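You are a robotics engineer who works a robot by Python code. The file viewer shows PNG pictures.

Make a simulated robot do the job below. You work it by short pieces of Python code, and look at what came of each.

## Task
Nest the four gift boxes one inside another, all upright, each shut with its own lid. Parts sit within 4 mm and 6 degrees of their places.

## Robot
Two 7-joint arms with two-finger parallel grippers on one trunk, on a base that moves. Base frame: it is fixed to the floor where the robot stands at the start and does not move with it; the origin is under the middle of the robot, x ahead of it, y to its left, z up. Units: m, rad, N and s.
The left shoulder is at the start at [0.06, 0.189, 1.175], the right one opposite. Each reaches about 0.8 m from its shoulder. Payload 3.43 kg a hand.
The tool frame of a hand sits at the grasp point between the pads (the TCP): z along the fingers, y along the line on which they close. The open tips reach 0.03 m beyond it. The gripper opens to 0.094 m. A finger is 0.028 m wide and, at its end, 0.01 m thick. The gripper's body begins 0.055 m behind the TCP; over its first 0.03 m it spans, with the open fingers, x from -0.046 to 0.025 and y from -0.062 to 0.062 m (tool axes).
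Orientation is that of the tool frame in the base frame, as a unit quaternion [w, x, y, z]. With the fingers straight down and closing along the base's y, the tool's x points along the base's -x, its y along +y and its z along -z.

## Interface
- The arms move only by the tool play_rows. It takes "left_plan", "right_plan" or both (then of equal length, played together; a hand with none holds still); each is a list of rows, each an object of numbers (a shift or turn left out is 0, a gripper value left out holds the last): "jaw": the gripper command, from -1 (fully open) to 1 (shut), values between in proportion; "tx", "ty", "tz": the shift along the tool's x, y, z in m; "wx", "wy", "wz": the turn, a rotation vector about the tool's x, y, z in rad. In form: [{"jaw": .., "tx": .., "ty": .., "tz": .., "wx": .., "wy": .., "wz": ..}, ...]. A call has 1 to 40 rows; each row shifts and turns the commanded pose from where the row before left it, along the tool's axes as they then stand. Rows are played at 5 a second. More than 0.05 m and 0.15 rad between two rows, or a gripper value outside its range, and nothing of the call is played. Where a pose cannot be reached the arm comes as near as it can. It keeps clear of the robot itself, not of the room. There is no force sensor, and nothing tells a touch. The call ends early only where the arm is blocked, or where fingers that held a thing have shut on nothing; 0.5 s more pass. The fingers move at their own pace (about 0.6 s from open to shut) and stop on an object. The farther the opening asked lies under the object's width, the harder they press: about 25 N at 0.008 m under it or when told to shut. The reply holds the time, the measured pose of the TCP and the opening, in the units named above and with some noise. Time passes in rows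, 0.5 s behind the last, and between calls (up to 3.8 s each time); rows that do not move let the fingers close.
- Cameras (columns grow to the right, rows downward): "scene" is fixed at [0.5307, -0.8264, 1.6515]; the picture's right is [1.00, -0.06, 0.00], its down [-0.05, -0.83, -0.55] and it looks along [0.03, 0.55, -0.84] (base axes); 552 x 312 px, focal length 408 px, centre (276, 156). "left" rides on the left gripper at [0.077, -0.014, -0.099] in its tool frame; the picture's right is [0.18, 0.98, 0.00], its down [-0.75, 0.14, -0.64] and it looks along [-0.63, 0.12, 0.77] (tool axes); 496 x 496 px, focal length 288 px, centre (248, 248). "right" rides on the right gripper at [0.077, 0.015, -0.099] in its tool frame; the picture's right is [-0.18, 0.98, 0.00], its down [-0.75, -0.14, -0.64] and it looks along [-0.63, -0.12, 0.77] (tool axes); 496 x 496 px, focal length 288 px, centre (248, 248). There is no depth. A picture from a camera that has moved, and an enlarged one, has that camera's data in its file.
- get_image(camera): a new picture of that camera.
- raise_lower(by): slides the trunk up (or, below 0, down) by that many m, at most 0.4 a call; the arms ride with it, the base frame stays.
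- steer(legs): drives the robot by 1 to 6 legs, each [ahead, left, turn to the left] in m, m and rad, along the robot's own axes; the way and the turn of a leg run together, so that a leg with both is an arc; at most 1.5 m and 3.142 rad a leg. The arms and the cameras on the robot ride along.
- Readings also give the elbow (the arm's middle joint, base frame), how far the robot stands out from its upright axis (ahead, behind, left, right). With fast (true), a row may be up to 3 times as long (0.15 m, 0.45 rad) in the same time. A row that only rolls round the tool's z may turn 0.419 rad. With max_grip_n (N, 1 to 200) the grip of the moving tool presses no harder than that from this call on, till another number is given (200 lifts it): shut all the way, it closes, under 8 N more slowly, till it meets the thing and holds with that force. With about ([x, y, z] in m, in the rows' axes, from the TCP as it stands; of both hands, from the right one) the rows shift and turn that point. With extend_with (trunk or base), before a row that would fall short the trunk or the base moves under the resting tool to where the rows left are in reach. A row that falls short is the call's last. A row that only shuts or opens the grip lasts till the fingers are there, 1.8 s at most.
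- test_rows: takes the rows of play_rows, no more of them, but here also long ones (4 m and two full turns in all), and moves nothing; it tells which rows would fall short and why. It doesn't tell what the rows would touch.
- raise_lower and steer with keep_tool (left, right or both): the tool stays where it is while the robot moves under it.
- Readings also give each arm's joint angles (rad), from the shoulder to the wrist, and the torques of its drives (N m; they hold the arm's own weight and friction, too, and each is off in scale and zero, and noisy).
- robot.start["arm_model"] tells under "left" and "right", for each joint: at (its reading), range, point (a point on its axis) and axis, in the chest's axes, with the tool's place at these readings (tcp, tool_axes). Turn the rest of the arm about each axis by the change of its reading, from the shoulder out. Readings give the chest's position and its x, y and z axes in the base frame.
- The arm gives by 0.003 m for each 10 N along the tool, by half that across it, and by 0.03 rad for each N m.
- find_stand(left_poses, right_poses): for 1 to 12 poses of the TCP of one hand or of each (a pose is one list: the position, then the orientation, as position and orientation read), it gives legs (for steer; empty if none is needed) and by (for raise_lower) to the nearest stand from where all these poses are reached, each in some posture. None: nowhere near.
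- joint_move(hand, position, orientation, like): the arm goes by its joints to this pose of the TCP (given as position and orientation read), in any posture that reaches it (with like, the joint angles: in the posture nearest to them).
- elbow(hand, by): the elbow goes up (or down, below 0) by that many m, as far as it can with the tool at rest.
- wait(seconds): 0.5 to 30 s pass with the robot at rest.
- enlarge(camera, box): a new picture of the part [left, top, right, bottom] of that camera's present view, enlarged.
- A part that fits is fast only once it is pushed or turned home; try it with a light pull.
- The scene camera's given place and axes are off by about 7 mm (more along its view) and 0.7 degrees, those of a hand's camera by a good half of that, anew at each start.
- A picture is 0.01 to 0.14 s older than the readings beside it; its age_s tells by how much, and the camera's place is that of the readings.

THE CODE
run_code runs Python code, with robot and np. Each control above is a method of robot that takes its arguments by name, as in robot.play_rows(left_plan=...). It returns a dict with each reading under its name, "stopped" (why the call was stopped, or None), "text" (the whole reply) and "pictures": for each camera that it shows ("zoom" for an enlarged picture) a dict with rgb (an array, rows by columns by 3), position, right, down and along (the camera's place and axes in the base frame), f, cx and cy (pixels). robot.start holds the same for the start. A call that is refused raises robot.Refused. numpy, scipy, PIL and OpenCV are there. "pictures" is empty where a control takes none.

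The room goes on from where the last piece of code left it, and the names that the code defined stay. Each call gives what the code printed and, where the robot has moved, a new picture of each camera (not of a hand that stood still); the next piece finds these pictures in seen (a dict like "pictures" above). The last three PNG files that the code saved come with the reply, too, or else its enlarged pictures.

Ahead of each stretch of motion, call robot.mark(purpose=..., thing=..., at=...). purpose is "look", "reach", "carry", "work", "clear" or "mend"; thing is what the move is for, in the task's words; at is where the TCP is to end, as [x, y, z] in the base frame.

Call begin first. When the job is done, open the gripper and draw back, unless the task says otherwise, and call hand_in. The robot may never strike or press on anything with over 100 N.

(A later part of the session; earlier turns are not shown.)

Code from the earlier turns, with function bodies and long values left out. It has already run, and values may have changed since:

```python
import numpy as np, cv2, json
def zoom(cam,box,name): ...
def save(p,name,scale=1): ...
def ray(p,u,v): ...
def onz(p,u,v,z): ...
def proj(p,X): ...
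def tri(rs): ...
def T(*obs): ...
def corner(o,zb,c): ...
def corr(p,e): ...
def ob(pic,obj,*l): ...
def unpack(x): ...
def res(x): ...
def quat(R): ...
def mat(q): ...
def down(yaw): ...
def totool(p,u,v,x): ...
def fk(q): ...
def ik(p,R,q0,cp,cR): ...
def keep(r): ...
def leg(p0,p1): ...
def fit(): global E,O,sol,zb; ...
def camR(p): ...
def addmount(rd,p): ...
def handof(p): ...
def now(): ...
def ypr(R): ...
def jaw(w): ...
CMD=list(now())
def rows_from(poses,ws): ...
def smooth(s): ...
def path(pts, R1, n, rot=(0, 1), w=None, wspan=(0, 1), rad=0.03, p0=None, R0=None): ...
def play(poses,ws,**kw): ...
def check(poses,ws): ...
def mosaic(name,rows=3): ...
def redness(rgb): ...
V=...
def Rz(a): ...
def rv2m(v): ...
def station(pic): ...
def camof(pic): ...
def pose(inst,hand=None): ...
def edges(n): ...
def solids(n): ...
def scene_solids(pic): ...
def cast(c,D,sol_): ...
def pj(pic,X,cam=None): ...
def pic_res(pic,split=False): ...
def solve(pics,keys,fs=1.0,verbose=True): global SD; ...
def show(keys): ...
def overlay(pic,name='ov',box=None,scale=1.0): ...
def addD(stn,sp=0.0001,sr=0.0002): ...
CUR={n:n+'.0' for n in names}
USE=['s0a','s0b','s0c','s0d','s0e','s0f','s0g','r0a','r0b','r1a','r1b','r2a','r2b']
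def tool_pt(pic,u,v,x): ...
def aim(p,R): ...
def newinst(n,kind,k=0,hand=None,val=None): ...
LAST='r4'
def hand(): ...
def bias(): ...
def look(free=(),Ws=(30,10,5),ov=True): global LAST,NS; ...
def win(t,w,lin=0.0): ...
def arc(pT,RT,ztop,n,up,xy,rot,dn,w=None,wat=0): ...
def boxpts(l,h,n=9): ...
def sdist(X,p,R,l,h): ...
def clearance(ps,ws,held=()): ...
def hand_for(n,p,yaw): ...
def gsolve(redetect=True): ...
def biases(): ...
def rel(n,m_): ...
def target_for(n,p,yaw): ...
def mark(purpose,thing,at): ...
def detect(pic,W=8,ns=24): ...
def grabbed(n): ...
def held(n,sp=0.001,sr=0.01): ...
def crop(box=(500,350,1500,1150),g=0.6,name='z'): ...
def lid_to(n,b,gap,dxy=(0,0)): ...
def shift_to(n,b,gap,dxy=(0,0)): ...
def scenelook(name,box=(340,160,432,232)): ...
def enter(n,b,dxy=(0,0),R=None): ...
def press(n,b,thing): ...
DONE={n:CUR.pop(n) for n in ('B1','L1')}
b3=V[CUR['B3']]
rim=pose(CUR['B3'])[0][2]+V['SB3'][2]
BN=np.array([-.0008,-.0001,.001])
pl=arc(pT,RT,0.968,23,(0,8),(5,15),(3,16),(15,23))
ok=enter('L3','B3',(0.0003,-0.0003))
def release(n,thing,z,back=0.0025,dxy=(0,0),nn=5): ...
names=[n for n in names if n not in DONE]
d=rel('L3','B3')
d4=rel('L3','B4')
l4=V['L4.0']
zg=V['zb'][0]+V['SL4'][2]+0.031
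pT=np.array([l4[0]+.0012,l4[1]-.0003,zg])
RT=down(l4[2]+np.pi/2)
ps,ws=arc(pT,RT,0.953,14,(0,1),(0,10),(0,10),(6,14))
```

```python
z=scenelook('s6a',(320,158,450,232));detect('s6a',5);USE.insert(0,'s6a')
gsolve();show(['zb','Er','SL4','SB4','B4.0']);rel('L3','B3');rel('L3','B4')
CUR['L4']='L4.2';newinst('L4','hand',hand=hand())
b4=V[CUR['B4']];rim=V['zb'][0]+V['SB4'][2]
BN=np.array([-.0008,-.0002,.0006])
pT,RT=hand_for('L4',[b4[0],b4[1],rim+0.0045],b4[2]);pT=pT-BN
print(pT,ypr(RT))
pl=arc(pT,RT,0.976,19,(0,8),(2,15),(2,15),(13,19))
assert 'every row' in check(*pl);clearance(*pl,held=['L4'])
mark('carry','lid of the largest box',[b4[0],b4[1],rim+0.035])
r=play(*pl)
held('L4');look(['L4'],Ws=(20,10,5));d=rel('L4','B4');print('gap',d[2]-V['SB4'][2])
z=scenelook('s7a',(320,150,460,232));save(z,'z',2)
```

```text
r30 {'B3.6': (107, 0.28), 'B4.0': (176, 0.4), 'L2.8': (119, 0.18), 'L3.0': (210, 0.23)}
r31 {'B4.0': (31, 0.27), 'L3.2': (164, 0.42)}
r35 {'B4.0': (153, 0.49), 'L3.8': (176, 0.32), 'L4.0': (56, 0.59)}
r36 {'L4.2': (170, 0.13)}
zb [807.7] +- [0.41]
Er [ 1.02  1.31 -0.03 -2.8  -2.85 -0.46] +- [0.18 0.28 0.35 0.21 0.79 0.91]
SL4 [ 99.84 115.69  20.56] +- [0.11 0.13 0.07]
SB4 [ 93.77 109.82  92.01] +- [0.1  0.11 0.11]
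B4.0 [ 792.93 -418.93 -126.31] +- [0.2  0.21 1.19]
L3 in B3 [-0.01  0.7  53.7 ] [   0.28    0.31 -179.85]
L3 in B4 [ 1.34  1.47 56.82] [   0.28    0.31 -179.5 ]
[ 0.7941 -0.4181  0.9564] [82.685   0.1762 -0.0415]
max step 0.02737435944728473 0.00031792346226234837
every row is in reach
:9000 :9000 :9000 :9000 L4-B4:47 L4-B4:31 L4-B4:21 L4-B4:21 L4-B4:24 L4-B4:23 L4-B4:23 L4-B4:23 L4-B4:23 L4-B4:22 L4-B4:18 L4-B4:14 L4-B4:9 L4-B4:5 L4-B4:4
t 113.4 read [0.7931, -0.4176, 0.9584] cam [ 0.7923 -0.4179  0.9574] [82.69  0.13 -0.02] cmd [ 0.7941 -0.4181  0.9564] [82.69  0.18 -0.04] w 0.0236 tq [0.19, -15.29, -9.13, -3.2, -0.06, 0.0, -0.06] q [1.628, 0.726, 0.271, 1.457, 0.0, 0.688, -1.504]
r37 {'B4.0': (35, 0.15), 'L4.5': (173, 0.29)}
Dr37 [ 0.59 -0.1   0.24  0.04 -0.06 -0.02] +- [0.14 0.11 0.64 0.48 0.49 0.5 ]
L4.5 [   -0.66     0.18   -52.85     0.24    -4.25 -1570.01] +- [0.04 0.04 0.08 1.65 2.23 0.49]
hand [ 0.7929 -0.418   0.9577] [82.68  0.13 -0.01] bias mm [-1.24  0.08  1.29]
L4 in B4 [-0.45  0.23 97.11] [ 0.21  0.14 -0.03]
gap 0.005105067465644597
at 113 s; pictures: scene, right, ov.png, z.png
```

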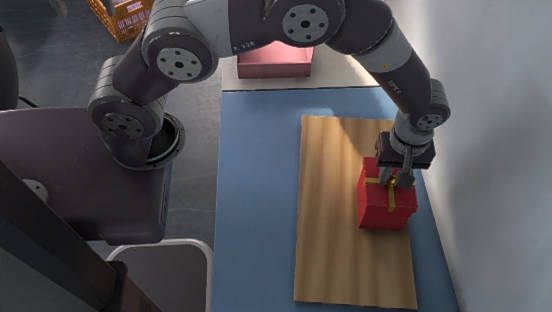

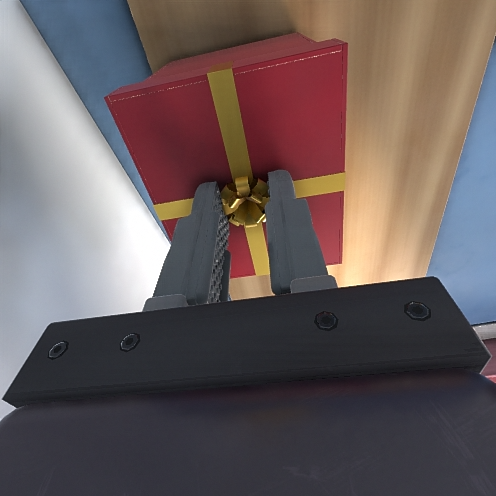

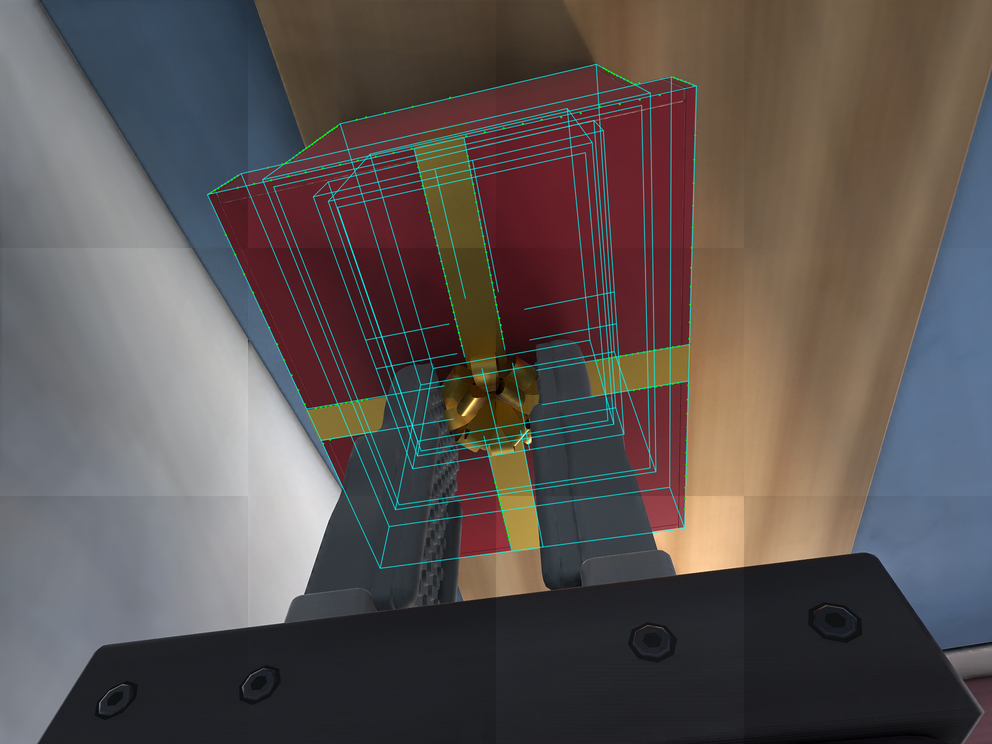

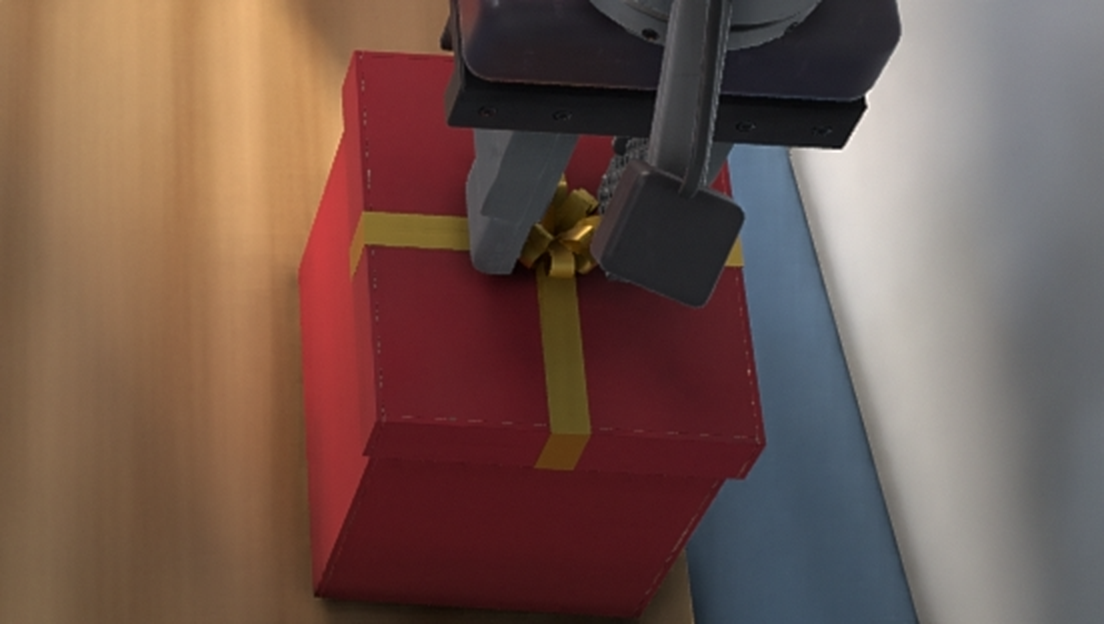

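```python
DONE.update({n:CUR.pop(n) for n in ('B3','L3')});names=[n for n in names if n not in DONE]
ok=enter('L4','B4',(0.0004,-0.0004));print(ok)
if ok: press('L4','B4','lid of the largest box')
z=scenelook('s8a',(320,150,460,232));save(z,'z',2)
```

```text
t 114.9 read [0.7935, -0.419, 0.9483] cam [ 0.793  -0.4191  0.9478] [82.69  0.24  0.03] cmd [ 0.7945 -0.4185  0.9473] [82.69  0.18 -0.04] w 0.0236 tq [0.47, -15.22, -9.2, -3.23, 0.02, -0.08, -0.11] q [1.63, 0.747, 0.278, 1.447, 0.0, 0.672, -1.508]
r38 {'B4.0': (37, 0.23), 'L4.6': (173, 0.2)}
Dr38 [ 0.82  0.79  0.52  0.15 -0.11 -0.02] +- [0.14 0.11 0.58 0.48 0.49 0.49]
L4.6 [   -0.67     0.18   -52.93     0.37    -1.21 -1570.11] +- [0.04 0.03 0.08 1.61 2.22 0.47]
hand [ 0.7939 -0.4183  0.9484] [82.69  0.23  0.04] bias mm [-0.69  0.16  1.1 ]
L4 in B4 [ 0.44  0.06 87.74] [ 0.08  0.26 -0.04]
engaged 0.0042718138877410605 slip [-0.01  0.   -0.08  0.13  3.03 -0.1 ]
True
t 116.3 read [0.7923, -0.4184, 0.9339] cam [ 0.7929 -0.4172  0.9343] [82.65  0.13 -0.07] cmd [ 0.7945 -0.4185  0.9305] [82.69  0.18 -0.04] w 0.0236 tq [0.15, -13.79, -8.04, -2.87, -0.05, -0.33, -0.07] q [1.628, 0.775, 0.288, 1.435, 0.0, 0.644, -1.506]
r39 {'B4.0': (29, 0.14), 'L4.7': (173, 0.22)}
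Dr39 [-0.03 -1.16  0.23 -0.09  0.   -0.04] +- [0.14 0.11 0.57 0.49 0.49 0.5 ]
L4.7 [   -0.68     0.2    -52.82     0.81     0.91 -1570.01] +- [0.04 0.03 0.08 1.57 2.1  0.47]
hand [ 0.7928 -0.4184  0.9345] [82.65  0.13 -0.07] bias mm [-1.71  0.1   3.99]
L4 in B4 [-0.48 -0.23 73.96] [-0.14  0.17 -0.07]
engaged 0.01805155303859224 top over rim 0.0025059485940132353
at 116 s; pictures: scene, right, z.png
```

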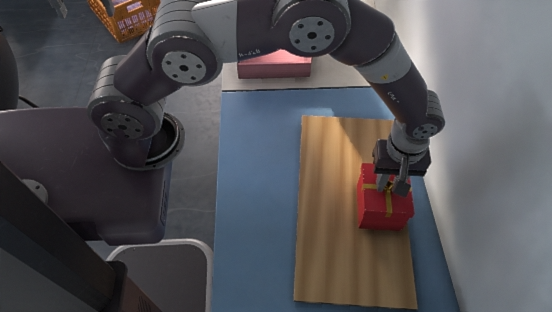

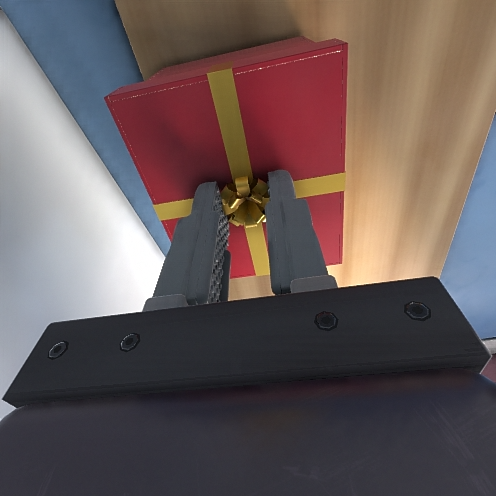

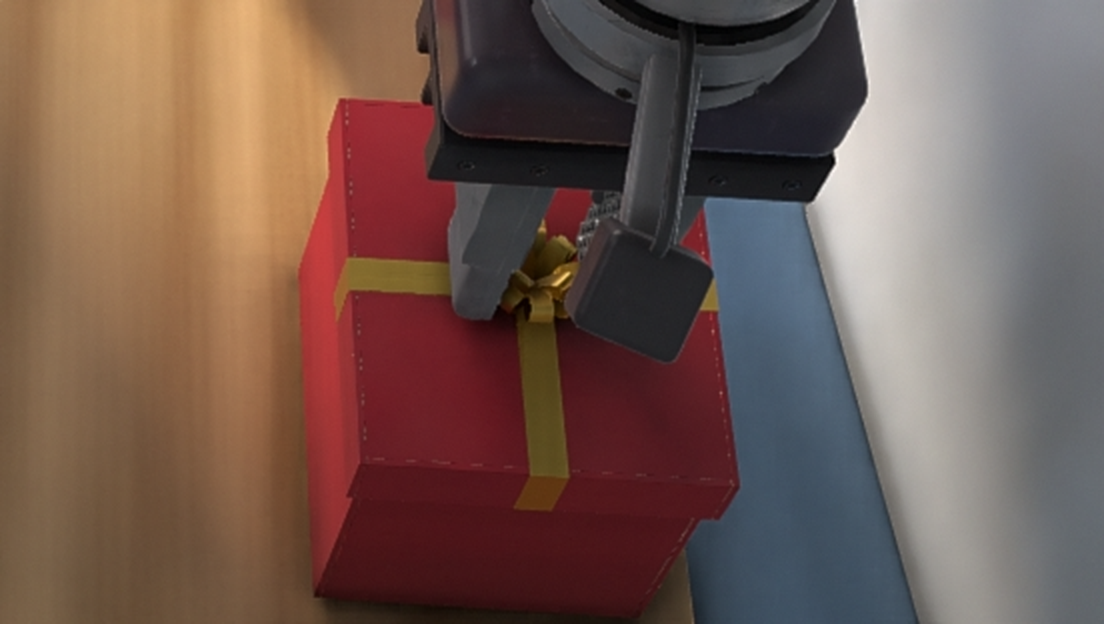

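```python
end=np.array([0.68,-0.42,1.05]);mark('clear','lid of the largest box',end)
p1=CMD[0]+[0,0,0.0025]
newinst('L4','free',hand=hand())
ps,ws=path([p1+[0,0,0.06],end],CMD[1],9,w=0.094,p0=p1,rad=0.035)
r=play([(p1,CMD[1]),(p1,CMD[1])]+ps,[None,0.045]+ws)
look(['L4'],Ws=(20,10,5),ov=False);rel('L4','B4')
z=scenelook('s9a',(320,150,460,232));detect('s9a',6);solve([LAST,'s9a'],['D'+LAST,CUR['L4']]);d=rel('L4','B4');print('top over rim',d[2]+V['SL4'][2]-V['SB4'][2])
save(z,'z',2)
```

```text
t 119.0 read [0.6802, -0.4193, 1.0529] cam [ 0.6782 -0.4209  1.0521] [82.66  0.21 -0.18] cmd [ 0.68 -0.42  1.05] [82.69  0.18 -0.04] w 0.0944 tq [-0.07, -9.43, -8.16, -3.94, -0.14, 0.09, -0.04] q [1.655, 0.222, 0.332, 1.916, -0.002, 0.675, -1.529]
r40 {'B4.0': (66, 0.18), 'L4.8': (195, 0.31)}
Dr40 [ 0.2   1.06 -0.02  0.24 -0.02 -0.01] +- [0.2  0.19 0.51 0.48 0.48 0.49]
L4.8 [ 792.51 -418.84  882.08   -2.38    6.33 -126.45] +- [0.19 0.1  0.55 2.59 2.25 1.09]
hand [ 0.6784 -0.4198  1.0521] [82.66  0.21 -0.16] bias mm [-1.6   0.19  2.08]
L4 in B4 [-0.43  0.04 74.38] [-0.18  0.34 -0.01]
r40 {'B4.0': (66, 0.26), 'L4.8': (195, 0.35)}
s9a {'B4.0': (49, 0.39), 'L4.8': (107, 0.49)}
L4 in B4 [-0.35  0.05 73.44] [-0.22  0.34 -0.01]
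top over rim 0.001987965599528768
at 119 s; pictures: scene, right, z.png
```

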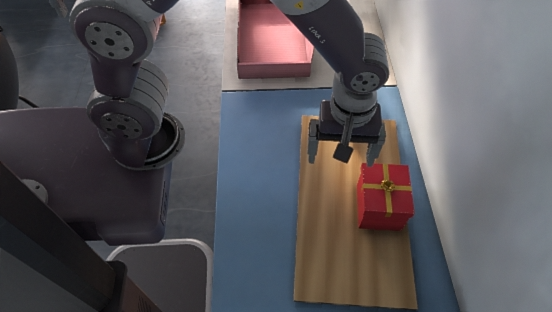

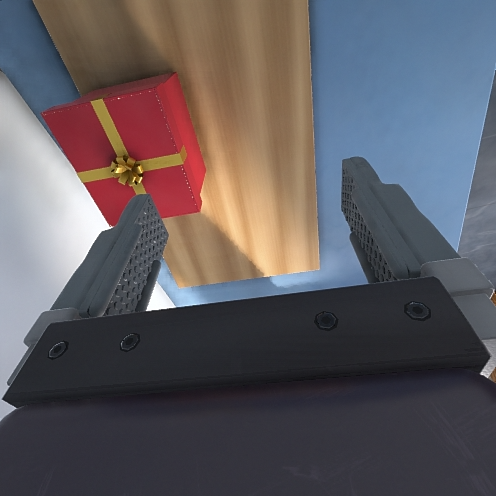

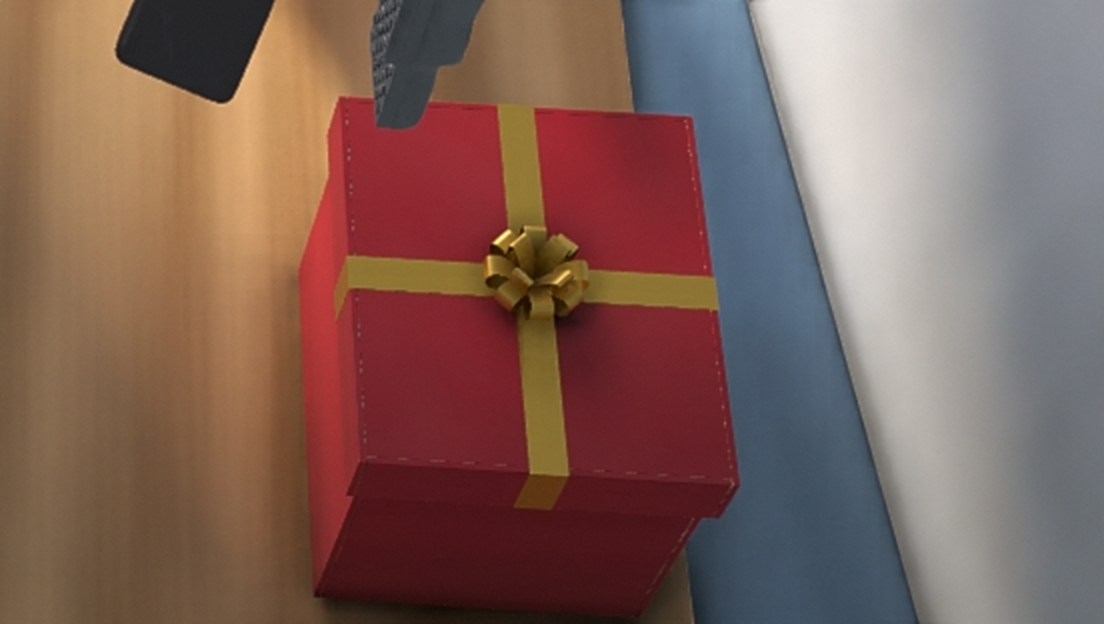

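Request:
hand_in()

```text
Handed in.
```

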